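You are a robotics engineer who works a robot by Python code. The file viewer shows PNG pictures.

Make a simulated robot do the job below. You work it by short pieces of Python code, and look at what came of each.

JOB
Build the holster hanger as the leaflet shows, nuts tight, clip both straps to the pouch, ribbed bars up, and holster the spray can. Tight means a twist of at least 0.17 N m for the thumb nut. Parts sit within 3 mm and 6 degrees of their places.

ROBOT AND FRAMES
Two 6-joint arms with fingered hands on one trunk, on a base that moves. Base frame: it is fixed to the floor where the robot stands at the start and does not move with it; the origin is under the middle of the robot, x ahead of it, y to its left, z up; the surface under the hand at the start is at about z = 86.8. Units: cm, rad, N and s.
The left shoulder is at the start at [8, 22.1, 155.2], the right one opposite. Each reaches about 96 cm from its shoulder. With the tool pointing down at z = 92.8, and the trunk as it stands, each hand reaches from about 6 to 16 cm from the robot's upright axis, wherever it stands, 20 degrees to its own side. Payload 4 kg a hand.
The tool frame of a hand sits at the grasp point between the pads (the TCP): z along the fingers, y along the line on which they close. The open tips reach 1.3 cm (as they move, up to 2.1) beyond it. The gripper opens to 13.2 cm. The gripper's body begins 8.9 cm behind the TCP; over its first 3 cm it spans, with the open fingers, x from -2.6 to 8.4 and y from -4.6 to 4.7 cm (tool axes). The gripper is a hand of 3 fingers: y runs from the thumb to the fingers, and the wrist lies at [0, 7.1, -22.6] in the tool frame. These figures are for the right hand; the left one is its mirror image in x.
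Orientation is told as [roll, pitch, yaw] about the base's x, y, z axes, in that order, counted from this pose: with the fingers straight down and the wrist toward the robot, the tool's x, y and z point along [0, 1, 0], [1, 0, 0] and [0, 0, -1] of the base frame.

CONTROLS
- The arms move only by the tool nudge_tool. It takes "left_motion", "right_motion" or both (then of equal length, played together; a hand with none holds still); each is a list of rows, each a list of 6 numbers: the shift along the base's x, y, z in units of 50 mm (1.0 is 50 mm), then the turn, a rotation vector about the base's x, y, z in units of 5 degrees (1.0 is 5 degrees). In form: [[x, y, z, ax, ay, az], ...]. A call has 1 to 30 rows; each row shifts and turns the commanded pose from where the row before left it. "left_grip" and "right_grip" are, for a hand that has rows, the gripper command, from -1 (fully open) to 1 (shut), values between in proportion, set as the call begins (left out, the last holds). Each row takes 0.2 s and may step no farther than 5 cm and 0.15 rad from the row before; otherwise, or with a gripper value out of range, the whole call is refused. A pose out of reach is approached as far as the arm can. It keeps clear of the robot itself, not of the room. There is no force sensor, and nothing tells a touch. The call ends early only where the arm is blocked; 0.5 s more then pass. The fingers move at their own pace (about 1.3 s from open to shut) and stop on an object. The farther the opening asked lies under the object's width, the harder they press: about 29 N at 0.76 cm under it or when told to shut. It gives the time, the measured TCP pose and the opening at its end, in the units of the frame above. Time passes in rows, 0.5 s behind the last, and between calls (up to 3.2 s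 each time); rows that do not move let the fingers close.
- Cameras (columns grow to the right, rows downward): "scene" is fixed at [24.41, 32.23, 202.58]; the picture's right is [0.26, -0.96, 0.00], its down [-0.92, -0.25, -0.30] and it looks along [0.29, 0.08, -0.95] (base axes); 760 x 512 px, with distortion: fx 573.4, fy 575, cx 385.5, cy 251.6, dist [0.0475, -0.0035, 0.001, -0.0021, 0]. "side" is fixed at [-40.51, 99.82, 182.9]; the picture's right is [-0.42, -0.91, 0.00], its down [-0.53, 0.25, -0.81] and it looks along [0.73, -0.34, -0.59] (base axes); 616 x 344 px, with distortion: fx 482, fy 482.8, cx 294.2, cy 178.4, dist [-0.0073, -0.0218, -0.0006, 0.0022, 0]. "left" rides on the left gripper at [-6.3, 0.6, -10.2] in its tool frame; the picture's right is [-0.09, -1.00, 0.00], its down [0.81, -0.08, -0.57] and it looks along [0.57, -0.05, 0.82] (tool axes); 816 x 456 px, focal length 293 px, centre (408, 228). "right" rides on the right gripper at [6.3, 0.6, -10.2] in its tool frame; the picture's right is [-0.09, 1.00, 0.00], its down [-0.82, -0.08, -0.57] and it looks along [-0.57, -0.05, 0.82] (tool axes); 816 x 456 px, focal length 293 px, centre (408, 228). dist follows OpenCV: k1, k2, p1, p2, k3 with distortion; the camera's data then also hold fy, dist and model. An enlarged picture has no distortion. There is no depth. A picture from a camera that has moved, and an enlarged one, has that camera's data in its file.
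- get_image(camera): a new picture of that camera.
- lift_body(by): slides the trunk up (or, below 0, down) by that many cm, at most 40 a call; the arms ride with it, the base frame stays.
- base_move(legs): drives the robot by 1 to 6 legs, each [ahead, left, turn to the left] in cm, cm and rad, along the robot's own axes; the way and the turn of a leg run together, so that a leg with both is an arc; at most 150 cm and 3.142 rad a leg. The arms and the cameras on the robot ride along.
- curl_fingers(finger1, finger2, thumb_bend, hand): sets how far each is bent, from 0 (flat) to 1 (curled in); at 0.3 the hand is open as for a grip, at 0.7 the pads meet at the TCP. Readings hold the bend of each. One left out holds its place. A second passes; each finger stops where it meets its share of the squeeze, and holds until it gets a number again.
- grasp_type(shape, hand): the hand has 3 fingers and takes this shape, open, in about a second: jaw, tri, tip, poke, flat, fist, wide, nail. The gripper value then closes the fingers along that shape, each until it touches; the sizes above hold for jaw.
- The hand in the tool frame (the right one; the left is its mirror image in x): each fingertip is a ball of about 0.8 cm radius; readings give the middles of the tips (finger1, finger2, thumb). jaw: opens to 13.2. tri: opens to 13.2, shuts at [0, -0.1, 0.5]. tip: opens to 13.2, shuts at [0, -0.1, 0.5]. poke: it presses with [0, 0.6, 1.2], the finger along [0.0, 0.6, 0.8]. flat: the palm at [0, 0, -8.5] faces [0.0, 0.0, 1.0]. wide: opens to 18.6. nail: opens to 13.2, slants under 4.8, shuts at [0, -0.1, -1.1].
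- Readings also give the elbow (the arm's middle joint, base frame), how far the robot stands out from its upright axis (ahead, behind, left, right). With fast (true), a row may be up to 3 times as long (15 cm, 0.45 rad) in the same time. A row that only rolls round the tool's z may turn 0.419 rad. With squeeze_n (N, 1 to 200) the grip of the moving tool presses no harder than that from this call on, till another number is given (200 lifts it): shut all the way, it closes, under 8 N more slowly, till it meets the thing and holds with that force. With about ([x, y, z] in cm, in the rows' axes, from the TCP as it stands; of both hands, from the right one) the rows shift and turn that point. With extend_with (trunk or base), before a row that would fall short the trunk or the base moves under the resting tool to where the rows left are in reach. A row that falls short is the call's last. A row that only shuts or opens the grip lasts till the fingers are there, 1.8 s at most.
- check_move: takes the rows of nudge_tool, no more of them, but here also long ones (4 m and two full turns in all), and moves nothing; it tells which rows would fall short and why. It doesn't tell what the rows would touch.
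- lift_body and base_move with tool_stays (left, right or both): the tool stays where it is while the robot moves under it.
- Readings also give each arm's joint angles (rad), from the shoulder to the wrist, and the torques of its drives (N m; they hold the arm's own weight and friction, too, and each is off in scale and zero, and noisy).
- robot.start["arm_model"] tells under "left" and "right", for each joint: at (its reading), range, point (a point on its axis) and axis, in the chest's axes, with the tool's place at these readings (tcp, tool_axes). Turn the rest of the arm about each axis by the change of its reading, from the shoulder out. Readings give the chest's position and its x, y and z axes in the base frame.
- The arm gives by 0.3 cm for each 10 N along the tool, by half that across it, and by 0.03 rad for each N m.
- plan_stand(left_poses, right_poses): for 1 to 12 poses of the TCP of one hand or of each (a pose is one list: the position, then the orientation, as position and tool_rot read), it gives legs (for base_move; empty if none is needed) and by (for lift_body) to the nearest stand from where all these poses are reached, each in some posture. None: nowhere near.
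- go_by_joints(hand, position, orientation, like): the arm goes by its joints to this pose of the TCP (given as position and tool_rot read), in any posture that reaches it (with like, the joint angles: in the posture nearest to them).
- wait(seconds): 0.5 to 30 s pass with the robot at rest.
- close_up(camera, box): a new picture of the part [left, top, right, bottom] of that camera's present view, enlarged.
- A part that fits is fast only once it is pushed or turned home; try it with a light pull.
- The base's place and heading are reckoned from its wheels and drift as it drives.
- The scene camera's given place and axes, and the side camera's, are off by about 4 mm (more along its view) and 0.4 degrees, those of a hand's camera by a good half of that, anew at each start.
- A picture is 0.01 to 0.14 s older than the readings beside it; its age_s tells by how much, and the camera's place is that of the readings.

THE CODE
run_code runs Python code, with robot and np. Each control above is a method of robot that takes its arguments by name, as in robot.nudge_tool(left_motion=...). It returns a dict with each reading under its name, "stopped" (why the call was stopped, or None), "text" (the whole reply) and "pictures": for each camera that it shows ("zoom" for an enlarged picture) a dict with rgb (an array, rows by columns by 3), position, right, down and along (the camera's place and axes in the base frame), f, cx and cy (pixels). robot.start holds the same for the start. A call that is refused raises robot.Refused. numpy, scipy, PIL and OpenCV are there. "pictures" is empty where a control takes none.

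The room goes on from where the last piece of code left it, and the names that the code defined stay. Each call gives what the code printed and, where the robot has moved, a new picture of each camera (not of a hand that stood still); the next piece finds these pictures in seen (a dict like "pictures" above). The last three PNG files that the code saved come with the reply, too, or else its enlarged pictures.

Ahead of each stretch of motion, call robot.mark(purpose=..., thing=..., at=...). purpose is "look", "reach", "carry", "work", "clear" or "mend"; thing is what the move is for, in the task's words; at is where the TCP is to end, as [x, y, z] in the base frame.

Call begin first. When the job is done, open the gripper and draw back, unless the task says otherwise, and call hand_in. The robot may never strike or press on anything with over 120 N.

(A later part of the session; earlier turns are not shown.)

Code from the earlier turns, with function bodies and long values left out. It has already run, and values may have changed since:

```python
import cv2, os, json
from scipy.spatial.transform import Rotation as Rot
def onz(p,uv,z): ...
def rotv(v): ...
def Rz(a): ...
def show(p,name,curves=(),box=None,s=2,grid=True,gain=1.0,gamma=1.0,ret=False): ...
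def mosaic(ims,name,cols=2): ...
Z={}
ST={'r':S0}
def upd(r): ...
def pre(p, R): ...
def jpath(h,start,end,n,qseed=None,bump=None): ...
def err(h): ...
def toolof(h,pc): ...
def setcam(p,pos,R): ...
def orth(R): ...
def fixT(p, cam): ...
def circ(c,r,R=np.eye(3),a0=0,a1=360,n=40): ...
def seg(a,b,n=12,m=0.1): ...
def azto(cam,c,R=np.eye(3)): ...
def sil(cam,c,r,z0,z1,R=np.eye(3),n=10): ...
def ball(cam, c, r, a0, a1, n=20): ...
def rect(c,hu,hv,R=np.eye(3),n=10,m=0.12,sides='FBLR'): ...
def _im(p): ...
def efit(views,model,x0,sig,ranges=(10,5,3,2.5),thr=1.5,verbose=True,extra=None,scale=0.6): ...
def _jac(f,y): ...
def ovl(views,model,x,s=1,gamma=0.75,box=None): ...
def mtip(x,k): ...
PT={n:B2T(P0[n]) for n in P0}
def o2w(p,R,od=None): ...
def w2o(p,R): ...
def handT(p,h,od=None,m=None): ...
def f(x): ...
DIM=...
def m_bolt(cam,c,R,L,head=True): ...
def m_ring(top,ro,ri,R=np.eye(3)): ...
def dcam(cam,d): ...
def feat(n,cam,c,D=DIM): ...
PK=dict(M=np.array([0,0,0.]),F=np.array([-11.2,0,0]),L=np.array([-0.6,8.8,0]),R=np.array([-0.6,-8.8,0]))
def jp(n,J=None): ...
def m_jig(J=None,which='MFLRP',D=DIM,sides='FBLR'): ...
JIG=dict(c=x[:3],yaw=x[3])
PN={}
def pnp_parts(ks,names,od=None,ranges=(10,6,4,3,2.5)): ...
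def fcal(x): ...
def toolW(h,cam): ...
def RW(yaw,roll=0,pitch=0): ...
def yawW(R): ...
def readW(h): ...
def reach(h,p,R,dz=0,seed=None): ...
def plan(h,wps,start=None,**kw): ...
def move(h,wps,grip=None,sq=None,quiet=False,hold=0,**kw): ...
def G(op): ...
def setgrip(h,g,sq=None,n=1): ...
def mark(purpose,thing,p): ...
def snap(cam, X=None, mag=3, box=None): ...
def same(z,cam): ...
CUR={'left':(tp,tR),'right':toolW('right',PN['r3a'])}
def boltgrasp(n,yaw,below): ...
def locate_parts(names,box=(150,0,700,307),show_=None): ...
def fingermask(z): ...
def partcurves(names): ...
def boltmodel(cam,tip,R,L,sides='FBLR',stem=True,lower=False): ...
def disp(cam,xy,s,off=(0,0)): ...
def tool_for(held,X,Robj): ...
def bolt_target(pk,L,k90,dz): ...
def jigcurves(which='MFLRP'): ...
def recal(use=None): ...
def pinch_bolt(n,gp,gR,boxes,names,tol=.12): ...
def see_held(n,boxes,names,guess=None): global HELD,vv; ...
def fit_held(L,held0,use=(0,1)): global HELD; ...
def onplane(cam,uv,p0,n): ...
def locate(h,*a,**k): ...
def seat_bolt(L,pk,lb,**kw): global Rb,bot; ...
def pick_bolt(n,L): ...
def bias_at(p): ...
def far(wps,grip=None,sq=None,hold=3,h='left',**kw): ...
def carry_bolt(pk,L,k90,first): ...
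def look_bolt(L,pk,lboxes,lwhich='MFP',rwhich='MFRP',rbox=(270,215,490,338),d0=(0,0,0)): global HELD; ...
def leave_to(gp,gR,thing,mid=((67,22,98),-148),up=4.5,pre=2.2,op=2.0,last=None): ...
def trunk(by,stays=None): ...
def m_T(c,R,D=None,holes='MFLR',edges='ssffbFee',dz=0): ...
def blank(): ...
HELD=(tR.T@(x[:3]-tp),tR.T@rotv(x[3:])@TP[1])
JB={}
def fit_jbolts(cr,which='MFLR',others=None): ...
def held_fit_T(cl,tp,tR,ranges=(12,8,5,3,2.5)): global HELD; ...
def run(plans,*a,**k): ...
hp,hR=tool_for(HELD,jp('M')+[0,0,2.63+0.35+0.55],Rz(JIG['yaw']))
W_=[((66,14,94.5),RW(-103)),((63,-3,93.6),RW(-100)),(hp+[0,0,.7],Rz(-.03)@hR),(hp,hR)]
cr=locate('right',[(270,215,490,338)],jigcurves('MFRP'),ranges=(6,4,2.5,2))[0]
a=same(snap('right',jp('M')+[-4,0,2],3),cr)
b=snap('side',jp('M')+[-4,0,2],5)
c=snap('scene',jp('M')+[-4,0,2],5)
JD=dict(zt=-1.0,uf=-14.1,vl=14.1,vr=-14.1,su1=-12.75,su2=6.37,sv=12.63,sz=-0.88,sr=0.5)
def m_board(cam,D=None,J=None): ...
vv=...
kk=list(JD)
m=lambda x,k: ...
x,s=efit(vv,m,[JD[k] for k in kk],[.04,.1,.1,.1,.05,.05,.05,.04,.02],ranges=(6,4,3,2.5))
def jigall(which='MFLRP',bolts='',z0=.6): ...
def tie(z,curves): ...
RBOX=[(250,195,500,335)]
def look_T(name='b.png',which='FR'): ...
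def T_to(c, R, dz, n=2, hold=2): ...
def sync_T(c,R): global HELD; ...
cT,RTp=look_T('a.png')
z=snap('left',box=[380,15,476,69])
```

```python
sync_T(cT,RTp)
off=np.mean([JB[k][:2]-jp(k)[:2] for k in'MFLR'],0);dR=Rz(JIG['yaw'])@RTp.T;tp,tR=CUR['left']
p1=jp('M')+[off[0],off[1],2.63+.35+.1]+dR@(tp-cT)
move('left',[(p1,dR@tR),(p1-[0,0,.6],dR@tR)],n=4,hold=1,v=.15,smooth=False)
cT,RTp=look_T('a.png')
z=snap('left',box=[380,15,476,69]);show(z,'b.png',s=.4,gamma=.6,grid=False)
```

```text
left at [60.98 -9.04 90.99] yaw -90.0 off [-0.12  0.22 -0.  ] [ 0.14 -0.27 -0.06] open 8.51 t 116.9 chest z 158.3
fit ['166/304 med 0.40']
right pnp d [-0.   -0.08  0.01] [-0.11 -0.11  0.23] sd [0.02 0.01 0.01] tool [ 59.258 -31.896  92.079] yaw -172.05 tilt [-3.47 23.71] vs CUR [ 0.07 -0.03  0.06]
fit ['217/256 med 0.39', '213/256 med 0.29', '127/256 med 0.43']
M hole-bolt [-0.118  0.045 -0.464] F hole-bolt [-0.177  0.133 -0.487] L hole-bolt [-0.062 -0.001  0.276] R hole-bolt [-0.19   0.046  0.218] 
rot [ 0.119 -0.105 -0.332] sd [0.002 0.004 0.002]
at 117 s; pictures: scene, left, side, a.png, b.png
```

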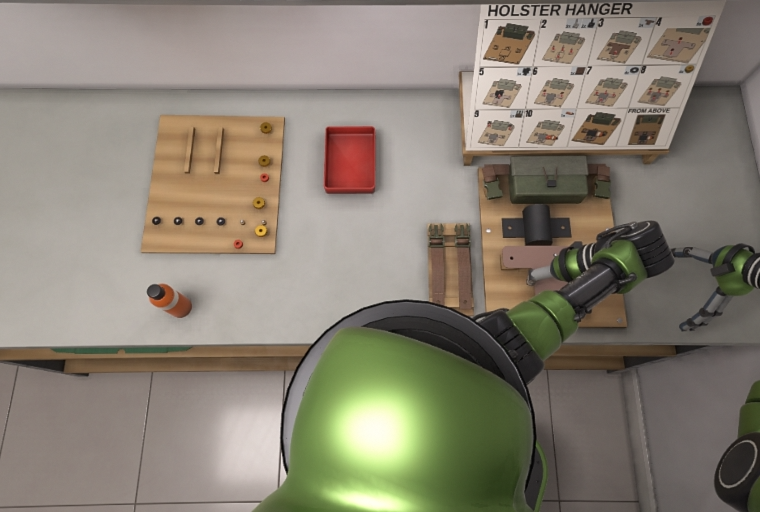

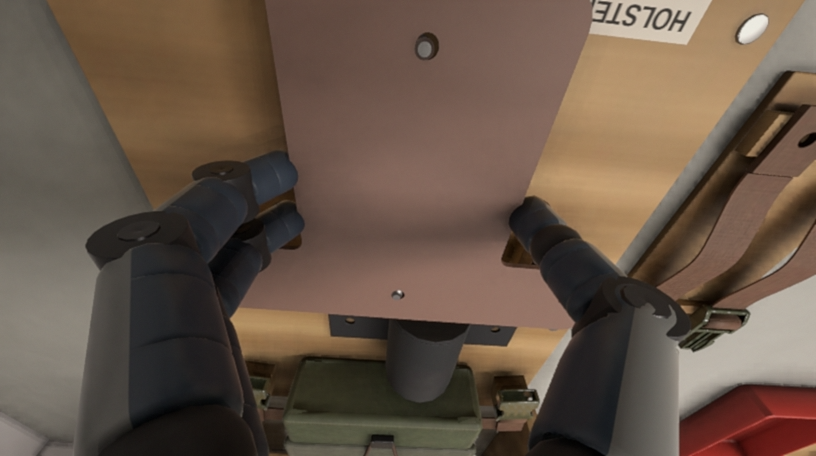

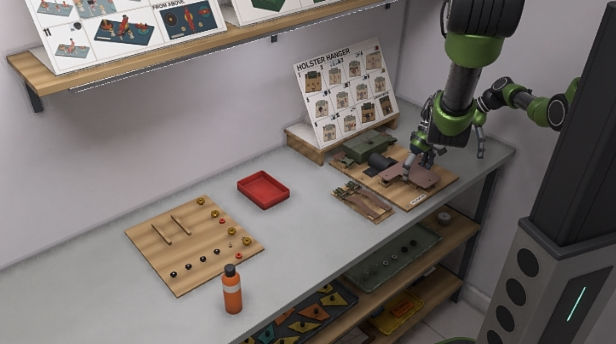

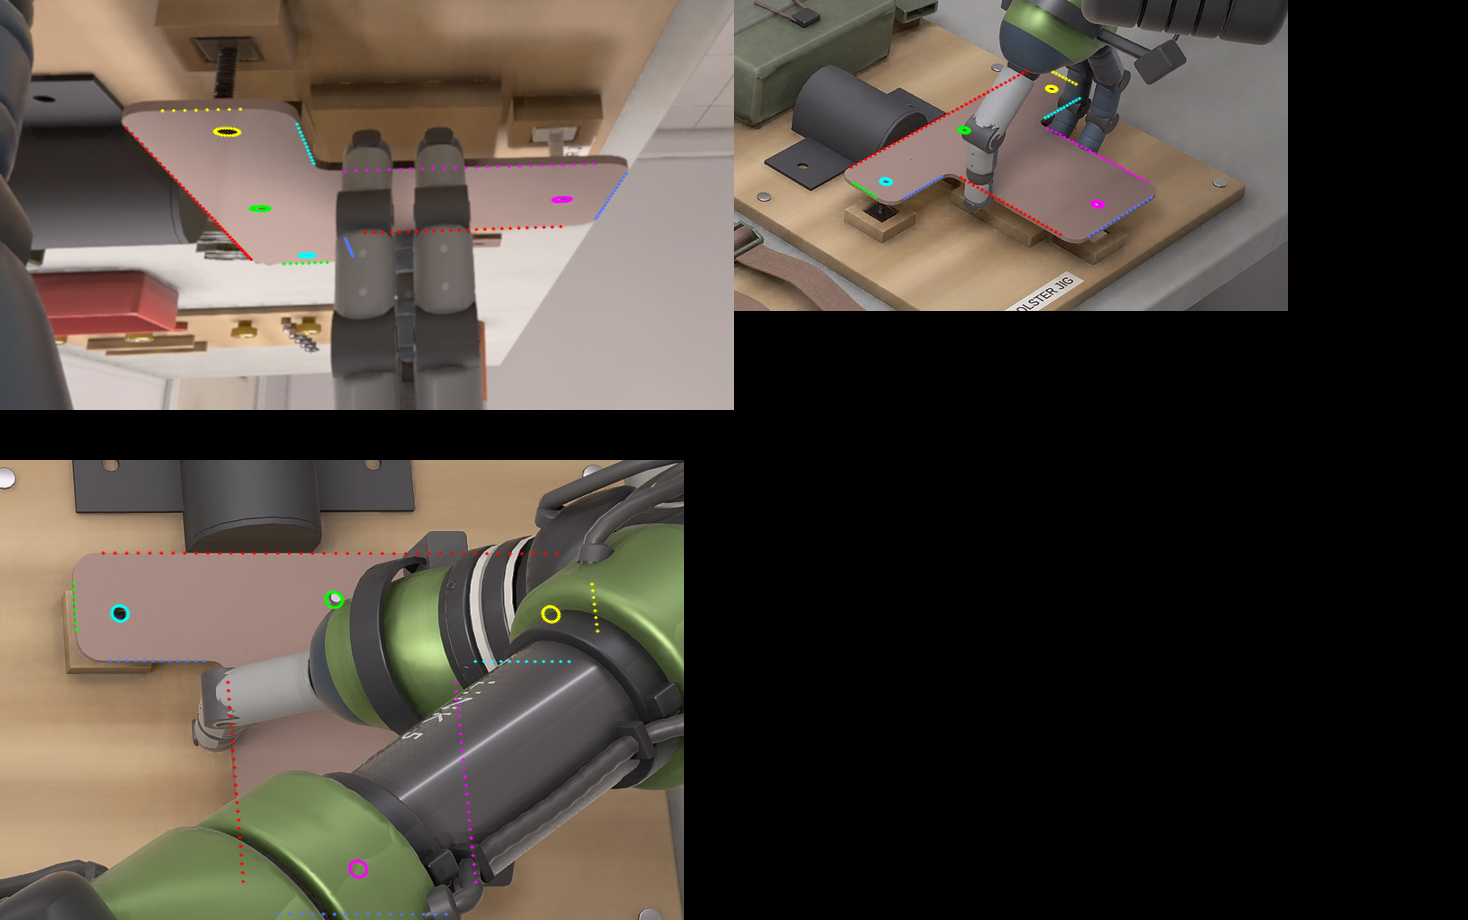

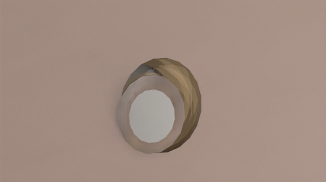

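```python
sync_T(cT,RTp)
dR=Rz(np.radians(0.2));tp,tR=CUR['left']
move('left',[(cT+[0.11,-0.03,-0.08]+dR@(tp-cT),dR@tR)],n=1,hold=2)
cT,RTp=look_T('a.png');blank();os.remove('a.png')
```

```text
left at [61.01 -9.22 90.77] yaw -90.0 off [-0.2   0.08 -0.14] [ 0.14 -0.27 -0.26] open 8.51 t 117.6 chest z 158.3
fit ['163/304 med 0.44']
right pnp d [-0.03 -0.09 -0.04] [ 0.   -0.14  0.19] sd [0.02 0.01 0.01] tool [ 59.248 -31.896  92.041] yaw -172.09 tilt [-3.44 23.82] vs CUR [-0.01  0.   -0.04]
fit ['224/256 med 0.31', '208/256 med 0.17', '140/256 med 0.39']
M hole-bolt [-0.072 -0.055 -0.643] F hole-bolt [-0.132  0.02  -0.691] L hole-bolt [-0.026 -0.101  0.114] R hole-bolt [-0.133 -0.054  0.018] 
rot [ 0.241 -0.23  -0.266] sd [0.002 0.003 0.002]
at 118 s; pictures: scene, side, b.png
```

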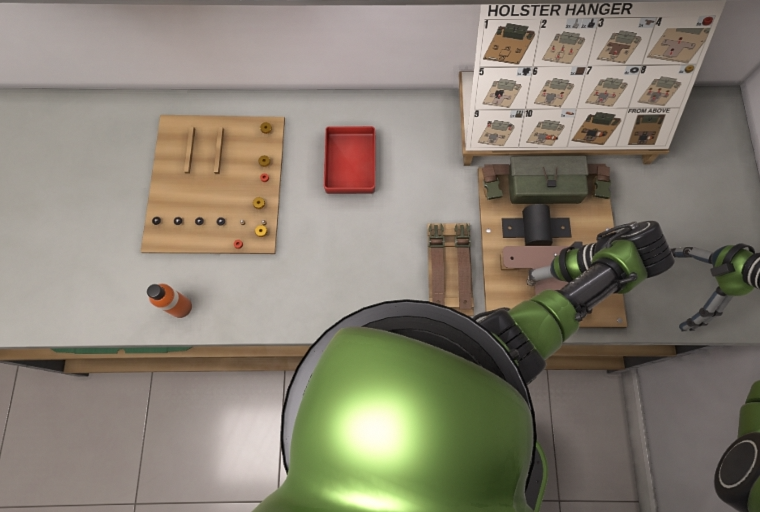

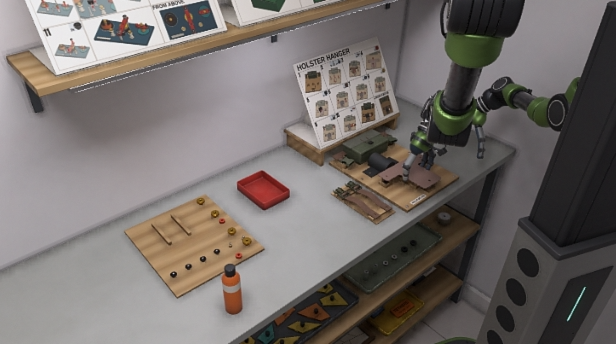

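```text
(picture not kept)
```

```python
sync_T(cT,RTp)
dR=Rz(np.radians(0.2));tp,tR=CUR['left']
move('left',[(cT+[0.07,0.05,0.02]+dR@(tp-cT),dR@tR)],n=1,hold=1)
cT,RTp=look_T('a.png');sync_T(cT,RTp)
e={n:(cT+RTp@(PK[n]-[0,0,.35])-JB[n]) for n in'LR'}
if max(np.hypot(*v[:2]) for v in e.values())<0.1:
    tp,tR=CUR['left'];move('left',[(tp-[0,0,.7],tR)],n=4,hold=1)
    cT,RTp=look_T('a.png')
```

```text
left at [61.16 -9.13 90.78] yaw -89.6 off [-0.12  0.14 -0.15] [ 0.37 -0.21 -0.06] open 8.51 t 118.1 chest z 158.3
fit ['168/304 med 0.38']
right pnp d [-0.07 -0.09 -0.05] [ 0.04 -0.18  0.12] sd [0.02 0.01 0.01] tool [ 59.214 -31.892  92.033] yaw -172.16 tilt [-3.37 23.86] vs CUR [-0.03  0.   -0.01]
fit ['216/256 med 0.32', '196/256 med 0.18', '118/256 med 0.39']
M hole-bolt [-0.009 -0.026 -0.627] F hole-bolt [-0.069 -0.04  -0.664] L hole-bolt [-0.033 -0.078  0.144] R hole-bolt [-0.001 -0.03   0.022] 
rot [ 0.324 -0.176  0.187] sd [0.002 0.004 0.002]
left at [61.36 -9.28 90.25] yaw -89.6 off [ 0.08 -0.01  0.02] [ 0.37  0.02 -0.06] open 8.51 t 119.2 chest z 158.3
fit ['157/304 med 0.28']
right pnp d [-0.08 -0.08 -0.01] [-0.07 -0.2   0.12] sd [0.02 0.01 0.01] tool [ 59.211 -31.898  92.066] yaw -172.15 tilt [-3.35 23.76] vs CUR [-0.   -0.01  0.03]
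fit ['207/256 med 0.29', '212/256 med 0.25', '126/256 med 0.33']
M hole-bolt [ 0.129 -0.071 -1.169] F hole-bolt [ 0.069 -0.076 -1.227] L hole-bolt [ 0.111 -0.121 -0.407] R hole-bolt [ 0.13  -0.074 -0.514] 
rot [ 0.278 -0.279  0.146] sd [0.002 0.004 0.002]
at 119 s; pictures: scene, left, side, b.png, a.png
```

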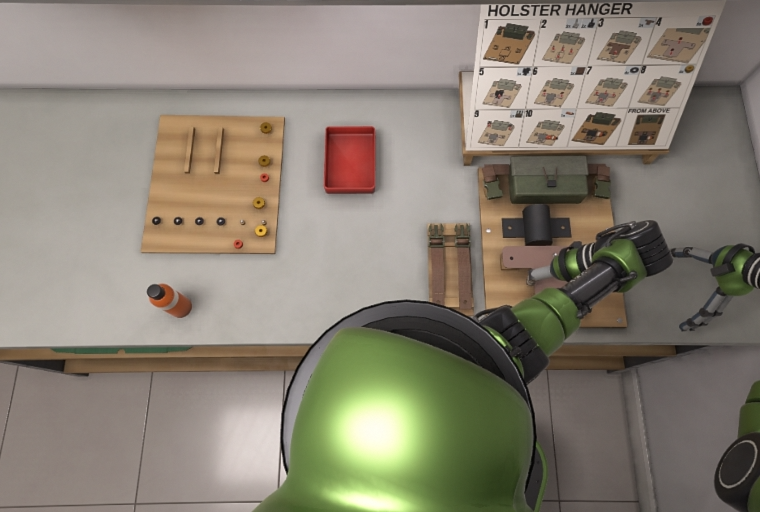

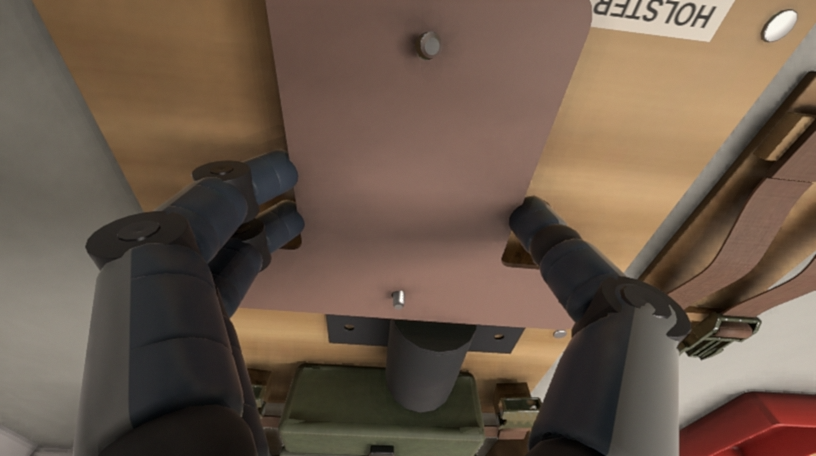

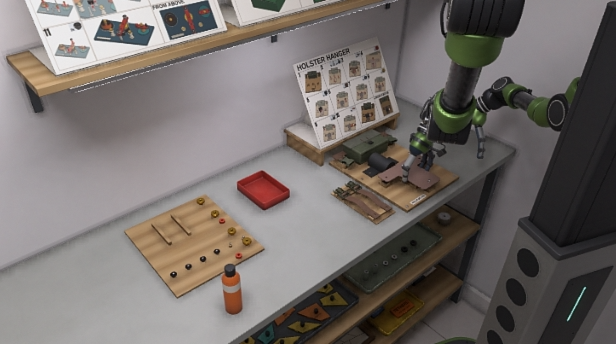

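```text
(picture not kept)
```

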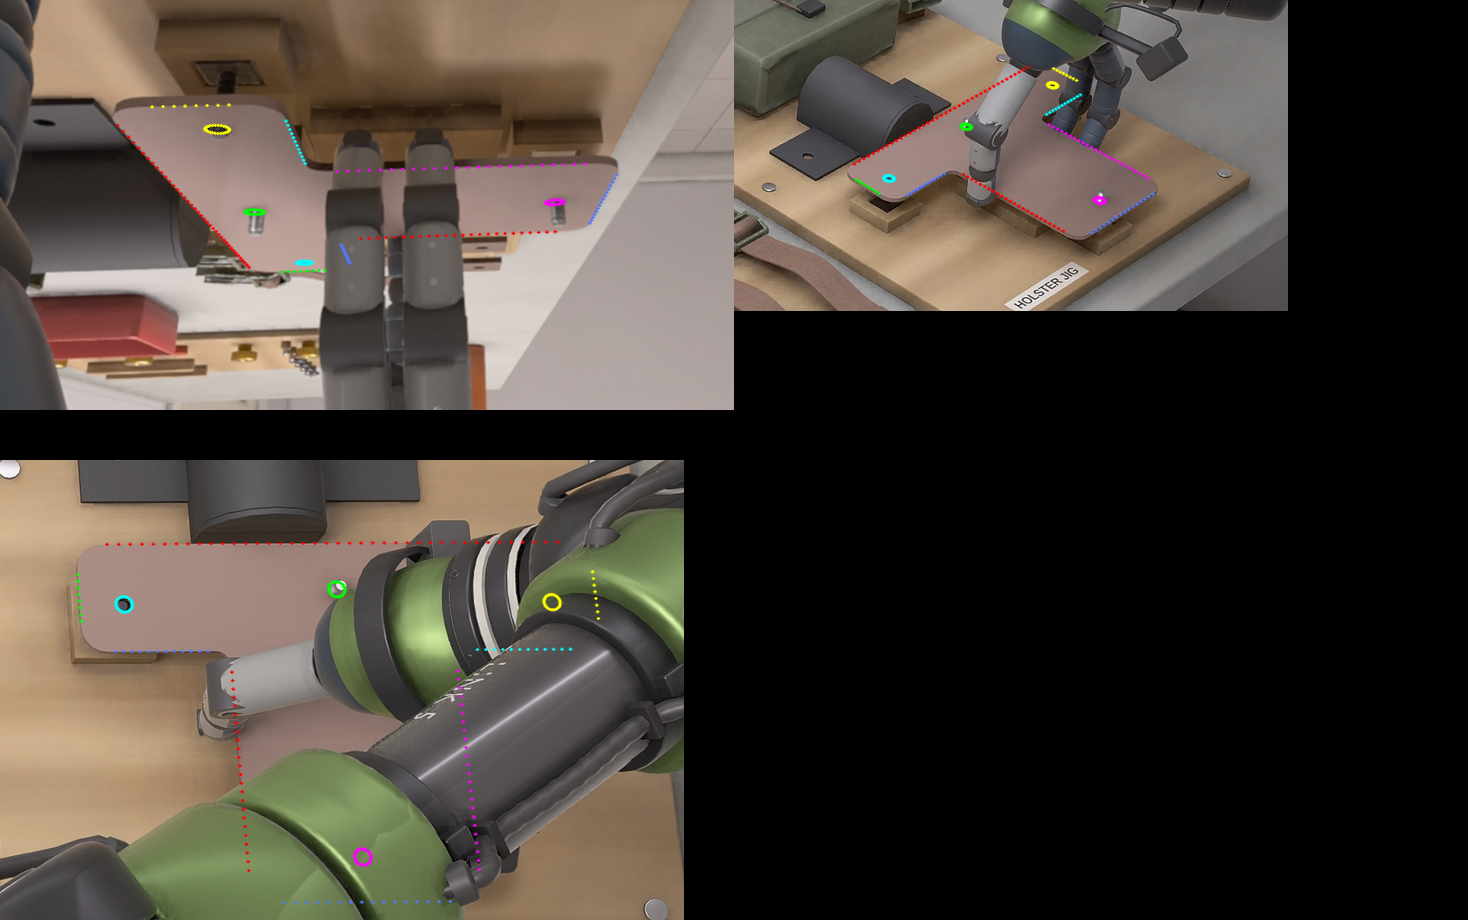

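```python
sync_T(cT,RTp);tp,tR=CUR['left']
move('left',[(tp+[-.09,.07,-.3],tR),(tp+[-.09,.07,-1.35],tR)],n=5,hold=1,v=.4,smooth=False)
cT,RTp=look_T('a.png');print('top over rim',cT[2]-JIG['c'][2])
```

```text
left at [61.12 -9.14 88.92] yaw -89.5 off [-0.07  0.07  0.04] [ 0.31 -0.26  0.06] open 8.51 t 120.7 chest z 158.3
fit ['165/304 med 0.39']
right pnp d [-0.01 -0.06 -0.04] [-0.03 -0.04  0.17] sd [0.02 0.01 0.01] tool [ 59.246 -31.869  92.039] yaw -172.10 tilt [-3.51 23.79] vs CUR [ 0.03  0.03 -0.03]
fit ['203/256 med 0.33', '206/256 med 0.20', '130/256 med 0.62']
M hole-bolt [ 0.091  0.083 -2.496] F hole-bolt [ 0.031  0.062 -2.515] L hole-bolt [ 0.061  0.031 -1.727] R hole-bolt [ 0.105  0.079 -1.844] 
rot [ 0.31  -0.077  0.226] sd [0.002 0.004 0.003]
top over rim 0.48034217944527313
at 121 s; pictures: scene, left, side, b.png, a.png
```

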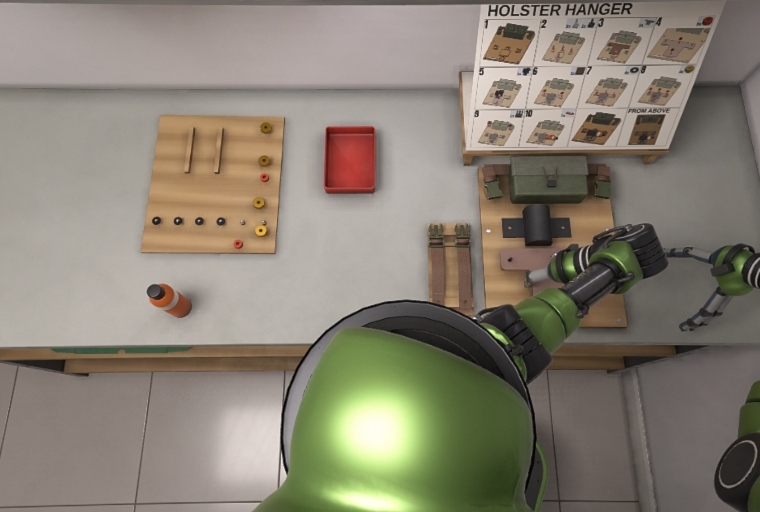

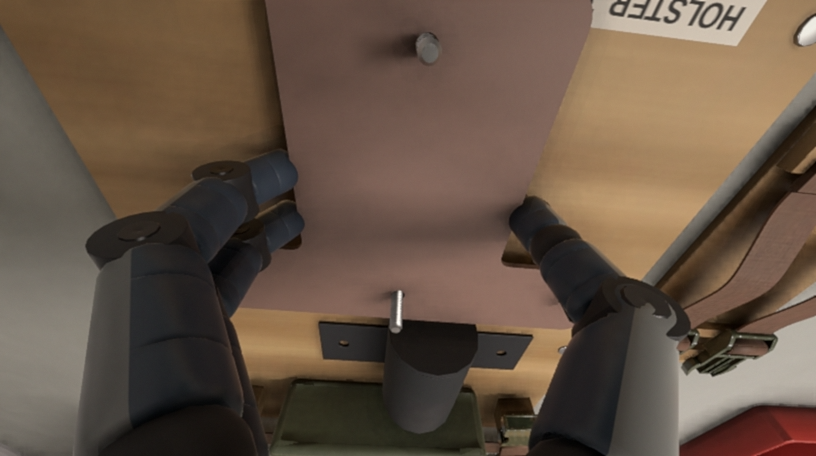

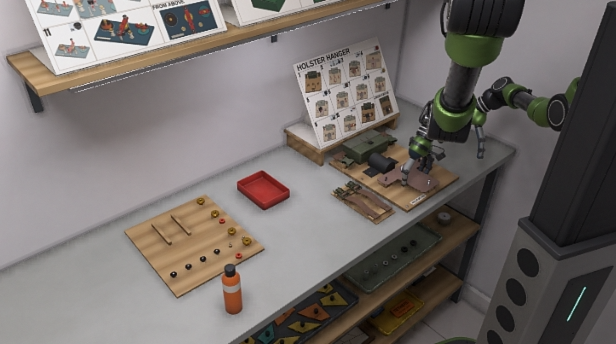

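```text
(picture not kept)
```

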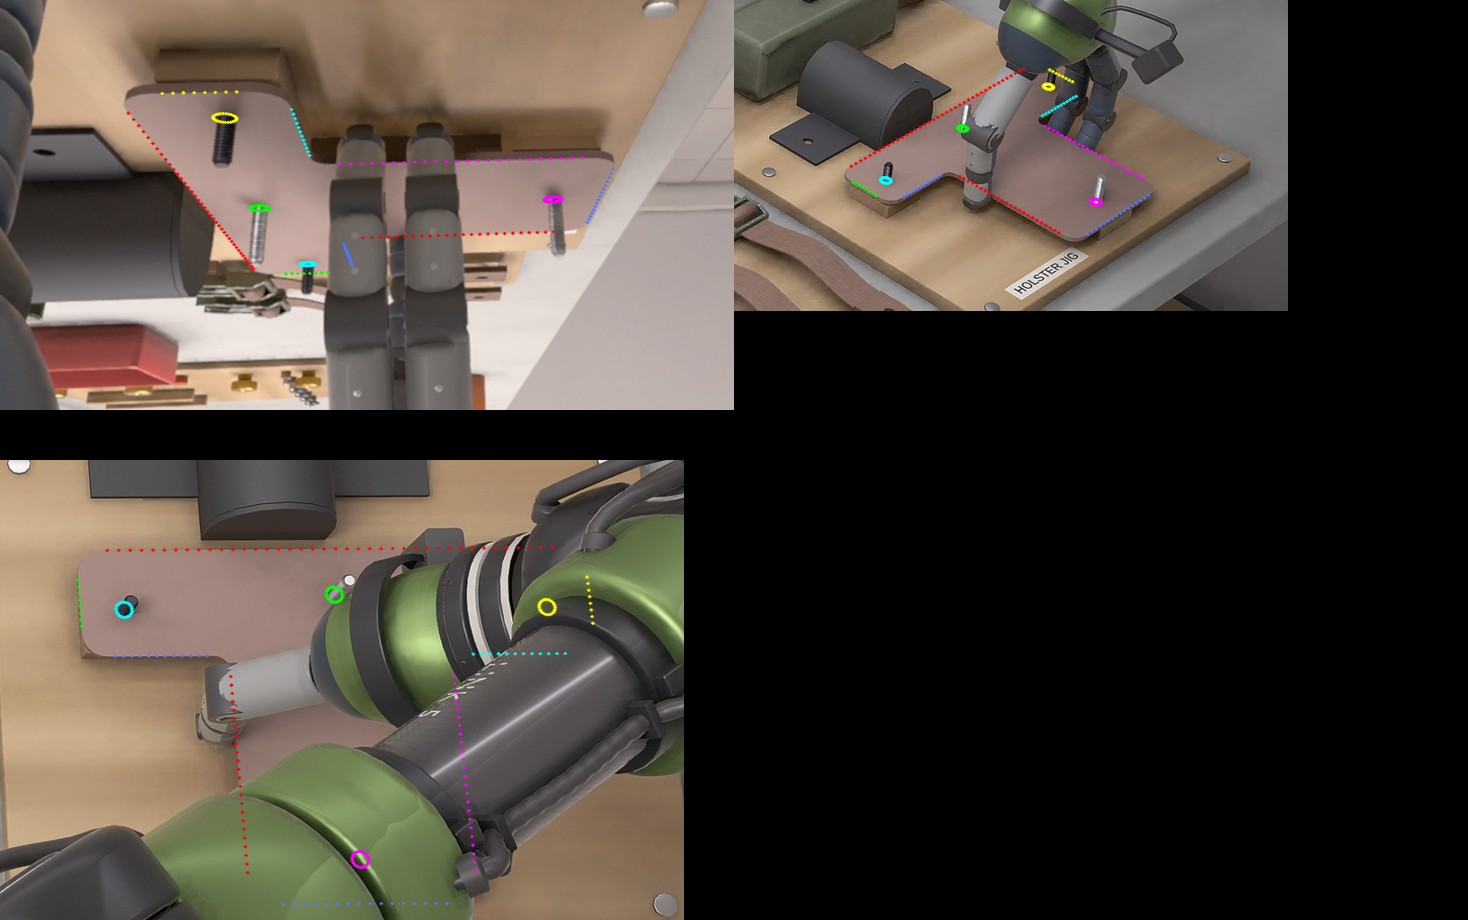

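```python
def ringgrasp(top,yaw,zc,yoff):
    R=RW(yaw);return np.r_[top[:2],zc+0.47]-R@[0,yoff,0],R
g1=ringgrasp(PT['sp1'],-118,87.76,.22);g2=ringgrasp(PT['sp2'],-97,87.76,.22)
for dz in(-4,-6,-8,-10):
    print(dz,'sp1',reach('left',*g1,dz),'sp2',reach('left',*g2,dz),'hol',reach('left',np.array([73.6,-6.7,89.6]),RW(-90),dz),reach('left',np.array([73.6,-6.7,94.5]),RW(-90),dz),'M',reach('left',jp('M')+[0,0,2],RW(-203),dz))
blank()
```

```text
-4 sp1 mg 0.45 elbq 1.30 q6 -0.85 q7 -2.55 sp2 mg 0.44 elbq 0.48 q6 -0.94 q7 -1.68 hol mg 0.24 elbq 0.67 q6 -1.76 q7 -0.81 mg 0.07 elbq 0.94 q6 -1.94 q7 -0.91 M mg 0.40 elbq 1.46 q6 -0.92 q7 -2.60
-6 sp1 mg 0.42 elbq 1.37 q6 -0.91 q7 -2.58 sp2 mg 0.63 elbq 0.66 q6 -1.03 q7 -1.77 hol mg 0.16 elbq 0.80 q6 -1.84 q7 -0.85 mg 0.01 elbq 1.02 q6 -1.99 q7 -0.95 M mg 0.38 elbq 1.52 q6 -0.98 q7 -2.62
-8 sp1 mg 0.40 elbq 1.44 q6 -0.97 q7 -2.60 sp2 mg 0.76 elbq 0.79 q6 -1.10 q7 -1.84 hol mg 0.10 elbq 0.90 q6 -1.91 q7 -0.89 mg -0.04 elbq 1.09 q6 -2.05 q7 -0.98 M mg 0.36 elbq 1.58 q6 -1.03 q7 -2.65
-10 sp1 mg 0.38 elbq 1.50 q6 -1.02 q7 -2.63 sp2 mg 0.85 elbq 0.89 q6 -1.16 q7 -1.89 hol mg 0.04 elbq 0.99 q6 -1.97 q7 -0.93 mg -0.09 elbq 1.15 q6 -2.10 q7 -1.02 M mg 0.34 elbq 1.64 q6 -1.09 q7 -2.67
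at 121 s; pictures: b.png
```

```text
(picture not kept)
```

```python
tp,tR=CUR['left']
mark('clear','T plate',tp+[0,0,4]);setgrip('left',G(10.4))
gp,gR=g1;mark('reach','red spacer',gp)
move('left',[(tp+[0,0,3.9],tR),(tp+[2,7,5],RW(-100)),((67,24,97),RW(-112)),(gp+[-.5,-2,9],gR)],v=3.5)
trunk(-5,'right')
move('left',[(gp+[0,0,3],gR),(gp+[0,0,1.6],gR)],grip=G(2.6),n=4,hold=3)
```

```text
left open 10.26 [[-1.2, 6.0, 0.58], [1.21, 5.96, 0.55], [-0.06, -6.1, 0.4]] [0.39, 0.38, 0.39]
left at [69.63 54.68 97.4 ] yaw -118.1 off [-0.16  0.16  0.17] [ 0.18 -0.03 -0.12] open 10.28 t 127.4 chest z 158.34
left moved [ 0.08 -0.05 -4.91]  right moved [ 0.02 -0.05 -0.02]  chest 153.53 t 128.8
left at [70.51 56.48 89.54] yaw -118.1 off [ 0.21 -0.04 -0.29] [ 0.18 -0.03 -0.12] open 2.44 t 130.7 chest z 153.54
at 131 s; pictures: scene, left, side
```

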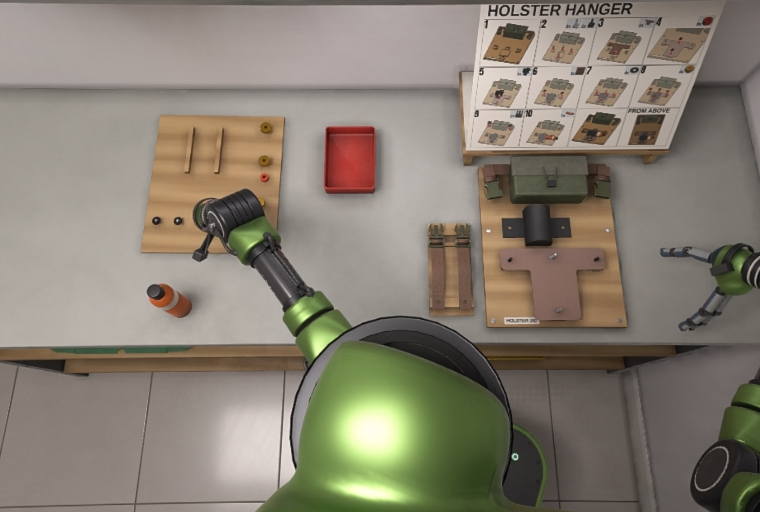

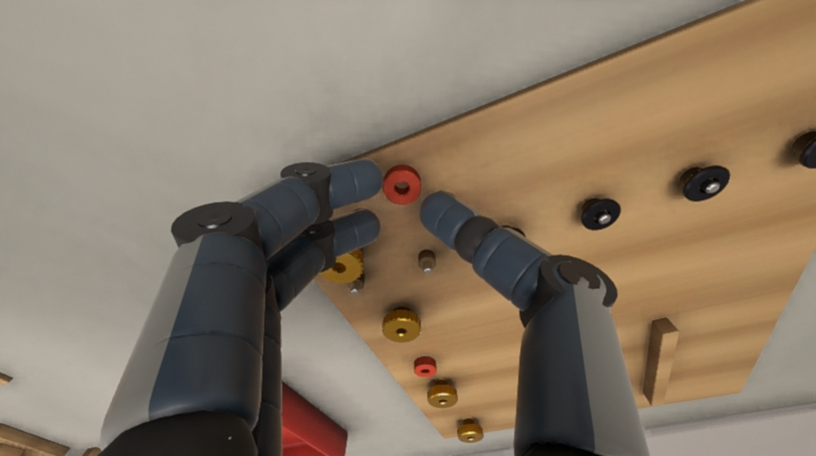

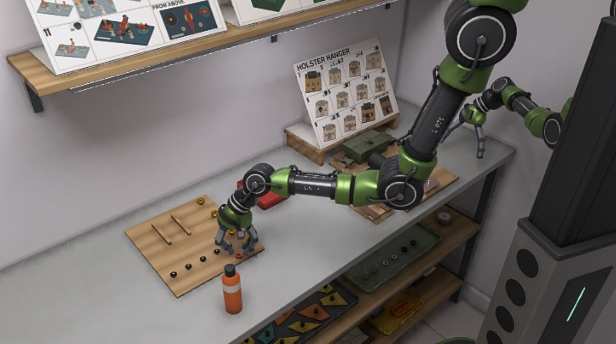

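```python
bx=[(340,110,748,338),(260,250,620,451)];nm=['w2','w3','n2','sp2','n3','n4']
cl=locate('left',bx,partcurves(nm+['sp1']),mask=True)[0];print(gp,ST['r']['left_fingertips'])
vv=[fixT(Z['sd_p1'],'side'),fixT(Z['sc_p1'],'scene')]
def m_spacer(cam,top,R=np.eye(3),H=.8,bottom=True):
    a=azto(cam,top,R);cs=[circ(top-R@[0,0,.04],.9,R,a0=a+95,a1=a+265,n=24),circ(top,.336,R,n=24)]+sil(cam,top,.9,-H+.08,-.1,R,n=6)
    if bottom: cs.append(circ(top-R@[0,0,H-.03],.9,R,a0=a-75,a1=a+75,n=20))
    return cs
x,s=efit(vv,lambda x,k:(vv[k],m_spacer(vv[k],x[:3],H=x[3])),np.r_[PT['sp1'],.8],[.05]*4,ranges=(3,2.5,2));print('spacer',x)
cr=locate('right',RBOX,jigall('FR','FR',.6),ranges=(6,4,2.5,2))[0]
v=[same(snap('right',jp('M')+[-4,0,0],3.3),cr),tie(snap('scene',jp('M')+[-4,0,0],5.5),jigall(''))]
m=lambda x,k:(v[k],m_T(x[:3],rotv(x[3:])@Rz(JIG['yaw']),holes=''))
x,s=efit(v,m,np.r_[jp('M')+[0,0,.33],0,0,0],[.1]*3+[.005]*3,ranges=(5,3,2.5,2));print('plate',x[:3]-jp('M'),np.degrees(x[3:]));TJ=(x[:3],rotv(x[3:])@Rz(JIG['yaw']))
def fit_jbolts(cr,which='MFLR',z0=.7):
    sj=tie(snap('scene',jp('M')+[-5,0,1],6),jigall(''));out=[]
    for n in which:
        L=2.63 if n in'MF' else 1.93;v=[sj,same(snap('right',jp(n)+[0,0,1.3],6),cr)]
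        def m(x,k):
            c=np.r_[x[:2],JIG['c'][2]];return v[k],sil(v[k],c,.282,z0 if k else L-.8,L-.2,n=20)+[circ(np.r_[x[:2],x[2]],DIM['tr'],n=24)]
        x,s=efit(v,m,JB[n],[.06,.06,.05],ranges=(5,3,2.5,2),verbose=False);JB[n]=x[:3];print(n,(x[:3]-jp(n)).round(3),end=' ')
        out+=ovl(v,m,x,s=1.5,box='auto')
    return out
o=fit_jbolts(cr)
tp,tR=CUR['left'];z=snap('side',tp,6);show(z,'a.png',[tp+tR@t for t in np.array(ST['r']['left_fingertips'])],s=3,box=(180,80,440,270),grid=False);mosaic(o,'b.png',8)
```

```text
fit ['152/340 med 0.24', '144/340 med 0.54']
left pnp d [-0.16  0.13 -0.14] [-0.06 -0.14  0.16] sd [0.   0.01 0.01] tool [70.256 56.459 89.559] yaw -118.03 tilt [ 0.28 -0.09] vs CUR [-0.04 -0.07 -0.27]
   actual-cmd [ 0.14  0.29 -0.16] [ 0.37 -0.03 -0.39]
[70.298 56.528 88.23 ] [[-1.25, 1.68, 0.32], [1.12, 1.69, 0.37], [-0.07, -1.39, 0.18]]
fit ['80/80 med 0.13', '76/80 med 0.32']
spacer [70.191 56.348 87.56   0.722]
fit ['170/304 med 0.31']
right pnp d [ 0.09 -0.01 -0.02] [-0.01 -0.03  0.12] sd [0.01 0.01 0.01] tool [ 59.298 -31.672  92.075] yaw -172.07 tilt [-3.54 23.73] vs CUR [-0.02  0.02 -0.12]
fit ['139/144 med 0.19', '144/144 med 0.22']
plate [0.076 0.058 0.287] [-0.055  0.109  0.27 ]
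M [-0.009  0.016  2.602] F [ 0.009 -0.032  2.611] L [-0.014  0.024  1.937] R [0.023 0.028 1.897]
at 131 s; pictures: a.png, b.png
```

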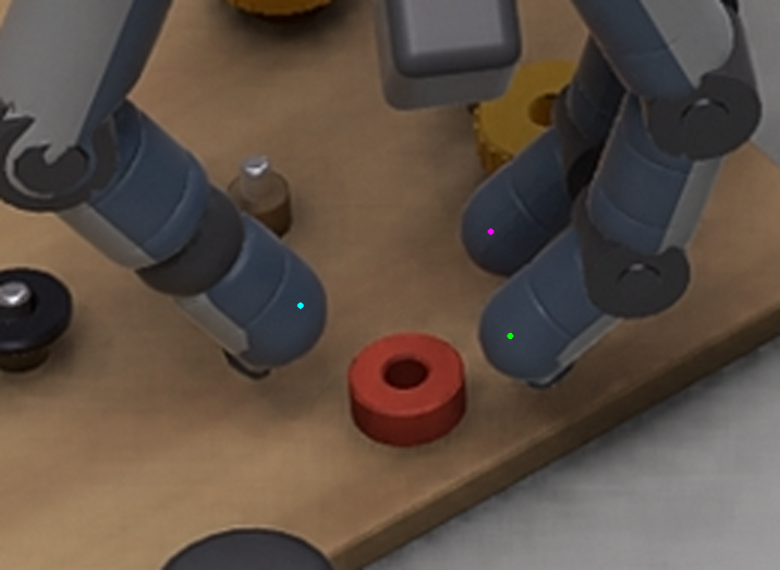

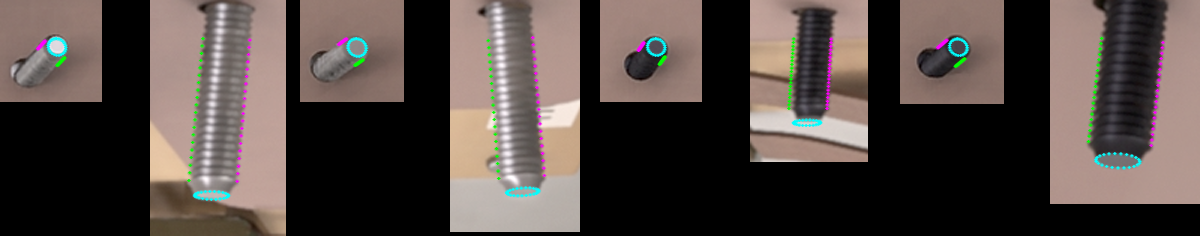

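```python
PT['sp1'][2]=PT['sp1'][2];DIM['spH']=0.72
gp,gR=ringgrasp(PT['sp1'],-118,87.82,.22)
move('left',[(gp,gR)],n=3,hold=2)
cl=locate('left',bx,partcurves(nm+['sp1']),mask=True)[0];tp,tR=CUR['left'];print('spacer top in tool',tR.T@(PT['sp1']-tp),ST['r']['left_fingertips'])
z=snap('side',tp,6);mosaic([show(z,None,s=3,box=(180,80,440,270),grid=False),show(snap('right',tp,6),None,s=3,box=(280,150,540,340),grid=False)],'b.png')
```

```text
left at [70.48 56.63 88.5 ] yaw -118.1 off [0.18 0.1  0.21] [ 0.18 -0.03 -0.12] open 2.51 t 131.8 chest z 153.54
fit ['124/340 med 0.20', '107/340 med 0.52']
left pnp d [-0.15  0.03 -0.07] [-0.06  0.02  0.11] sd [0.   0.01 0.01] tool [70.314 56.528 88.322] yaw -118.01 tilt [ 0.27 -0.1 ] vs CUR [0.02 0.   0.03]
   actual-cmd [ 0.16  0.29 -0.12] [ 0.27 -0.3  -0.4 ]
spacer top in tool [-0.019  0.229  0.789] [[-1.19, 2.04, 0.64], [1.13, 2.06, 0.49], [0.03, -2.12, 0.38]]
at 132 s; pictures: scene, left, side, b.png
```

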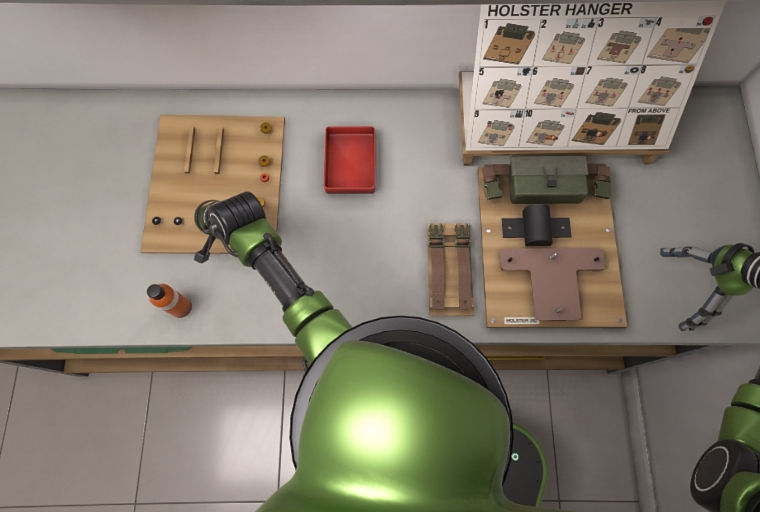

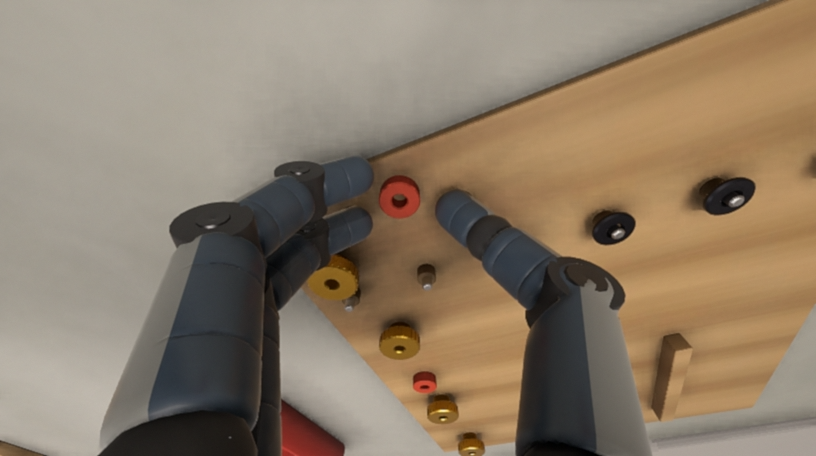

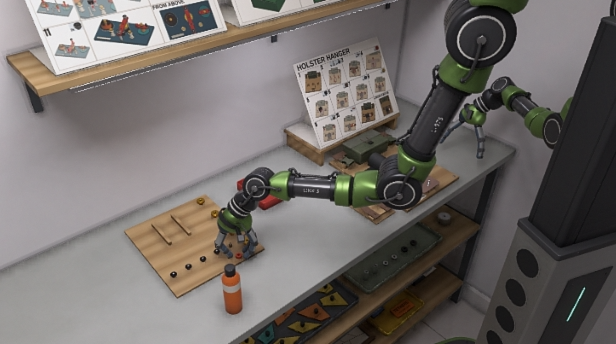

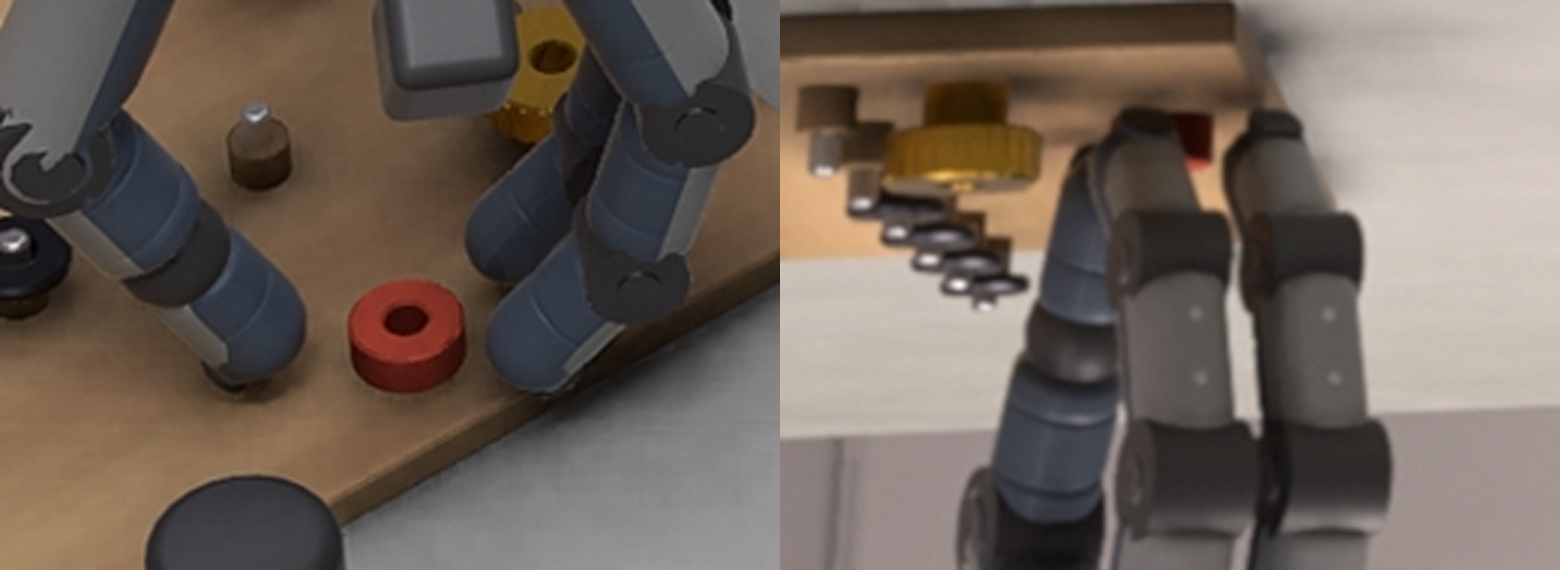

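```python
setgrip('left',1,sq=5)
mark('carry','red spacer',jp('F')+[0,0,2])
tp,tR=CUR['left'];move('left',[(tp+[0,0,2.4],tR)],n=3,hold=1);print(ST['r']['left_fingertips'])
cl=locate('left',bx,partcurves(nm),mask=True)[0];tp,tR=CUR['left']
a=snap('side',tp,6);b=same(snap('left',tp+tR@[0,.2,1],6),cl)
mosaic([show(a,None,s=2.4,box=(180,80,440,270),grid=False),show(b,None,s=1,grid=False)],'b.png')
```

```text
left open 0.68 [[-1.16, 0.91, 0.48], [1.29, 1.11, 0.51], [-0.07, -1.07, 0.31]] [0.7, 0.68, 0.68]
left at [70.32 56.52 90.8 ] yaw -118.1 off [ 0.   -0.01  0.08] [ 0.28  0.24 -0.1 ] open 0.0 t 134.8 chest z 153.54
[[-1.21, 0.17, 0.6], [1.13, 0.49, 0.52], [0.02, -0.45, 0.27]]
fit ['108/276 med 0.26', '146/276 med 0.57']
left pnp d [-0.19  0.12 -0.14] [-0.12 -0.06  0.04] sd [0.01 0.02 0.01] tool [70.23  56.601 90.787] yaw -118.03 tilt [ 0.26 -0.12] vs CUR [-0.08  0.07  0.06]
   actual-cmd [ 0.07  0.36 -0.06] [ 0.25 -0.29 -0.42]
at 135 s; pictures: scene, left, side, b.png
```

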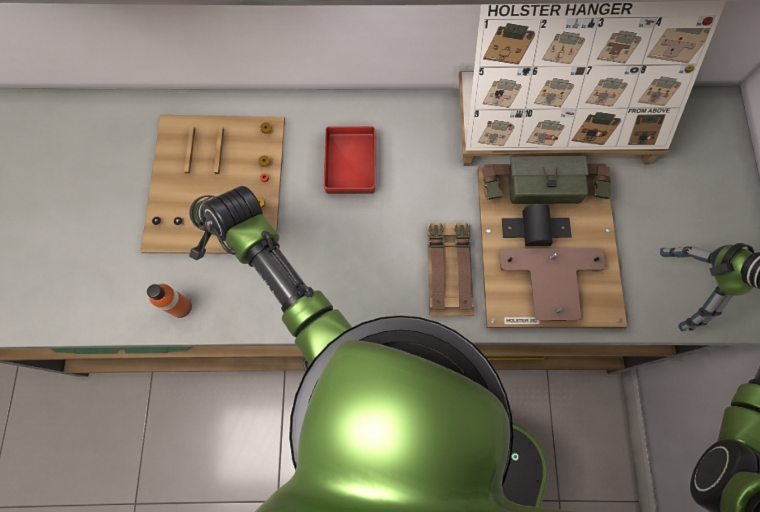

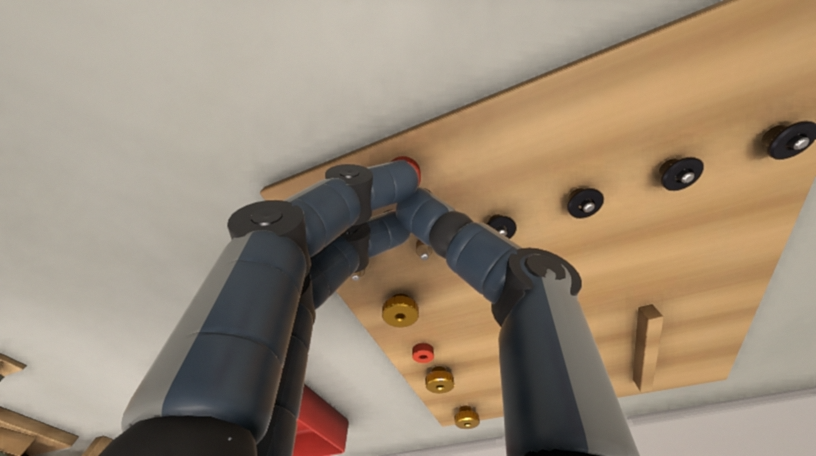

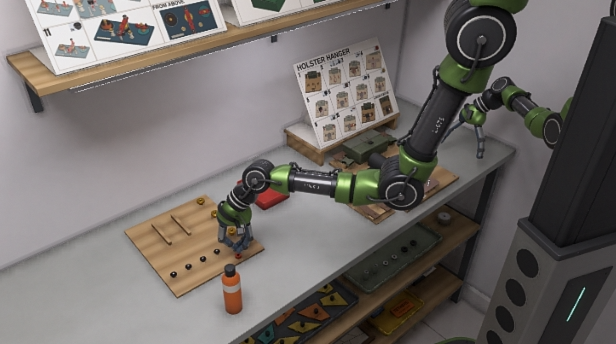

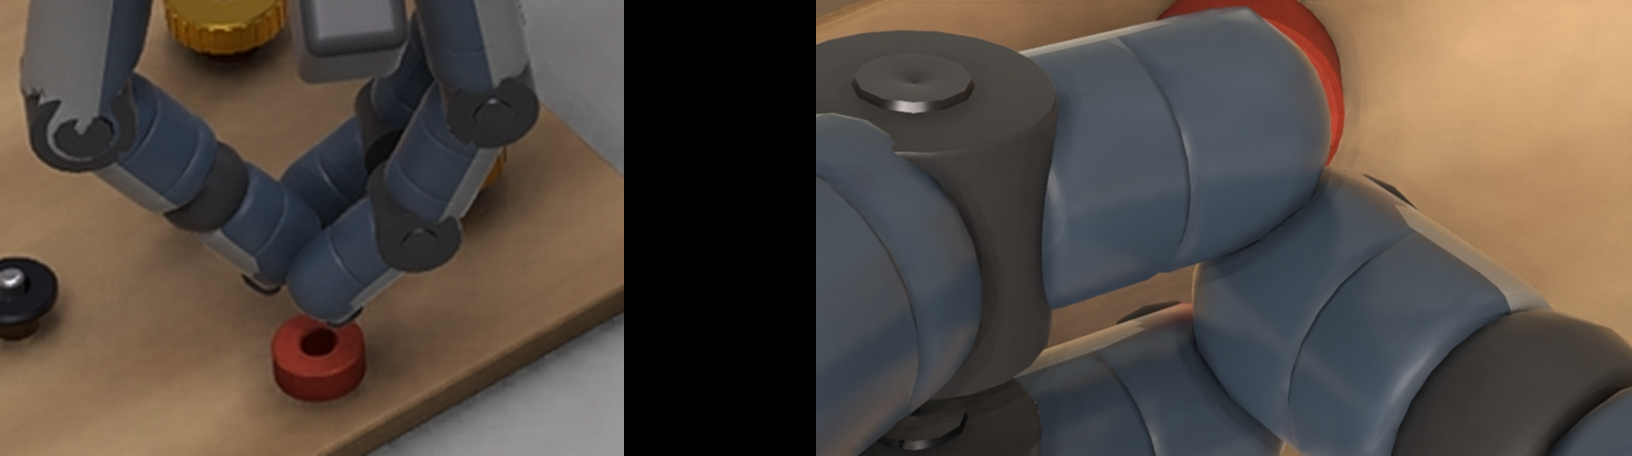

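```python
mark('mend','red spacer',gp)
r=upd(robot.grasp_type(shape='nail',hand='left'));print(r['left_fingertips'],r['left_opening'],r['left_bend'])
setgrip('left',G(2.8),n=2)
tp,tR=CUR['left'];a=snap('side',tp,6);b=snap('right',tp,6)
mosaic([show(a,None,s=2.4,box=(160,40,460,280),grid=False),show(b,None,s=2.4,box=(260,110,560,350),grid=False)],'b.png')
```

```text
[[-1.16, 6.94, 0.66], [1.26, 7.08, 0.7], [0.04, -6.87, 0.63]] 12.97 [0.33, 0.32, 0.31]
left open 2.84 [[-1.19, 2.22, -1.06], [1.22, 2.14, -1.1], [0.0, -2.3, -1.2]] [0.66, 0.67, 0.48]
at 139 s; pictures: scene, left, side, b.png
```

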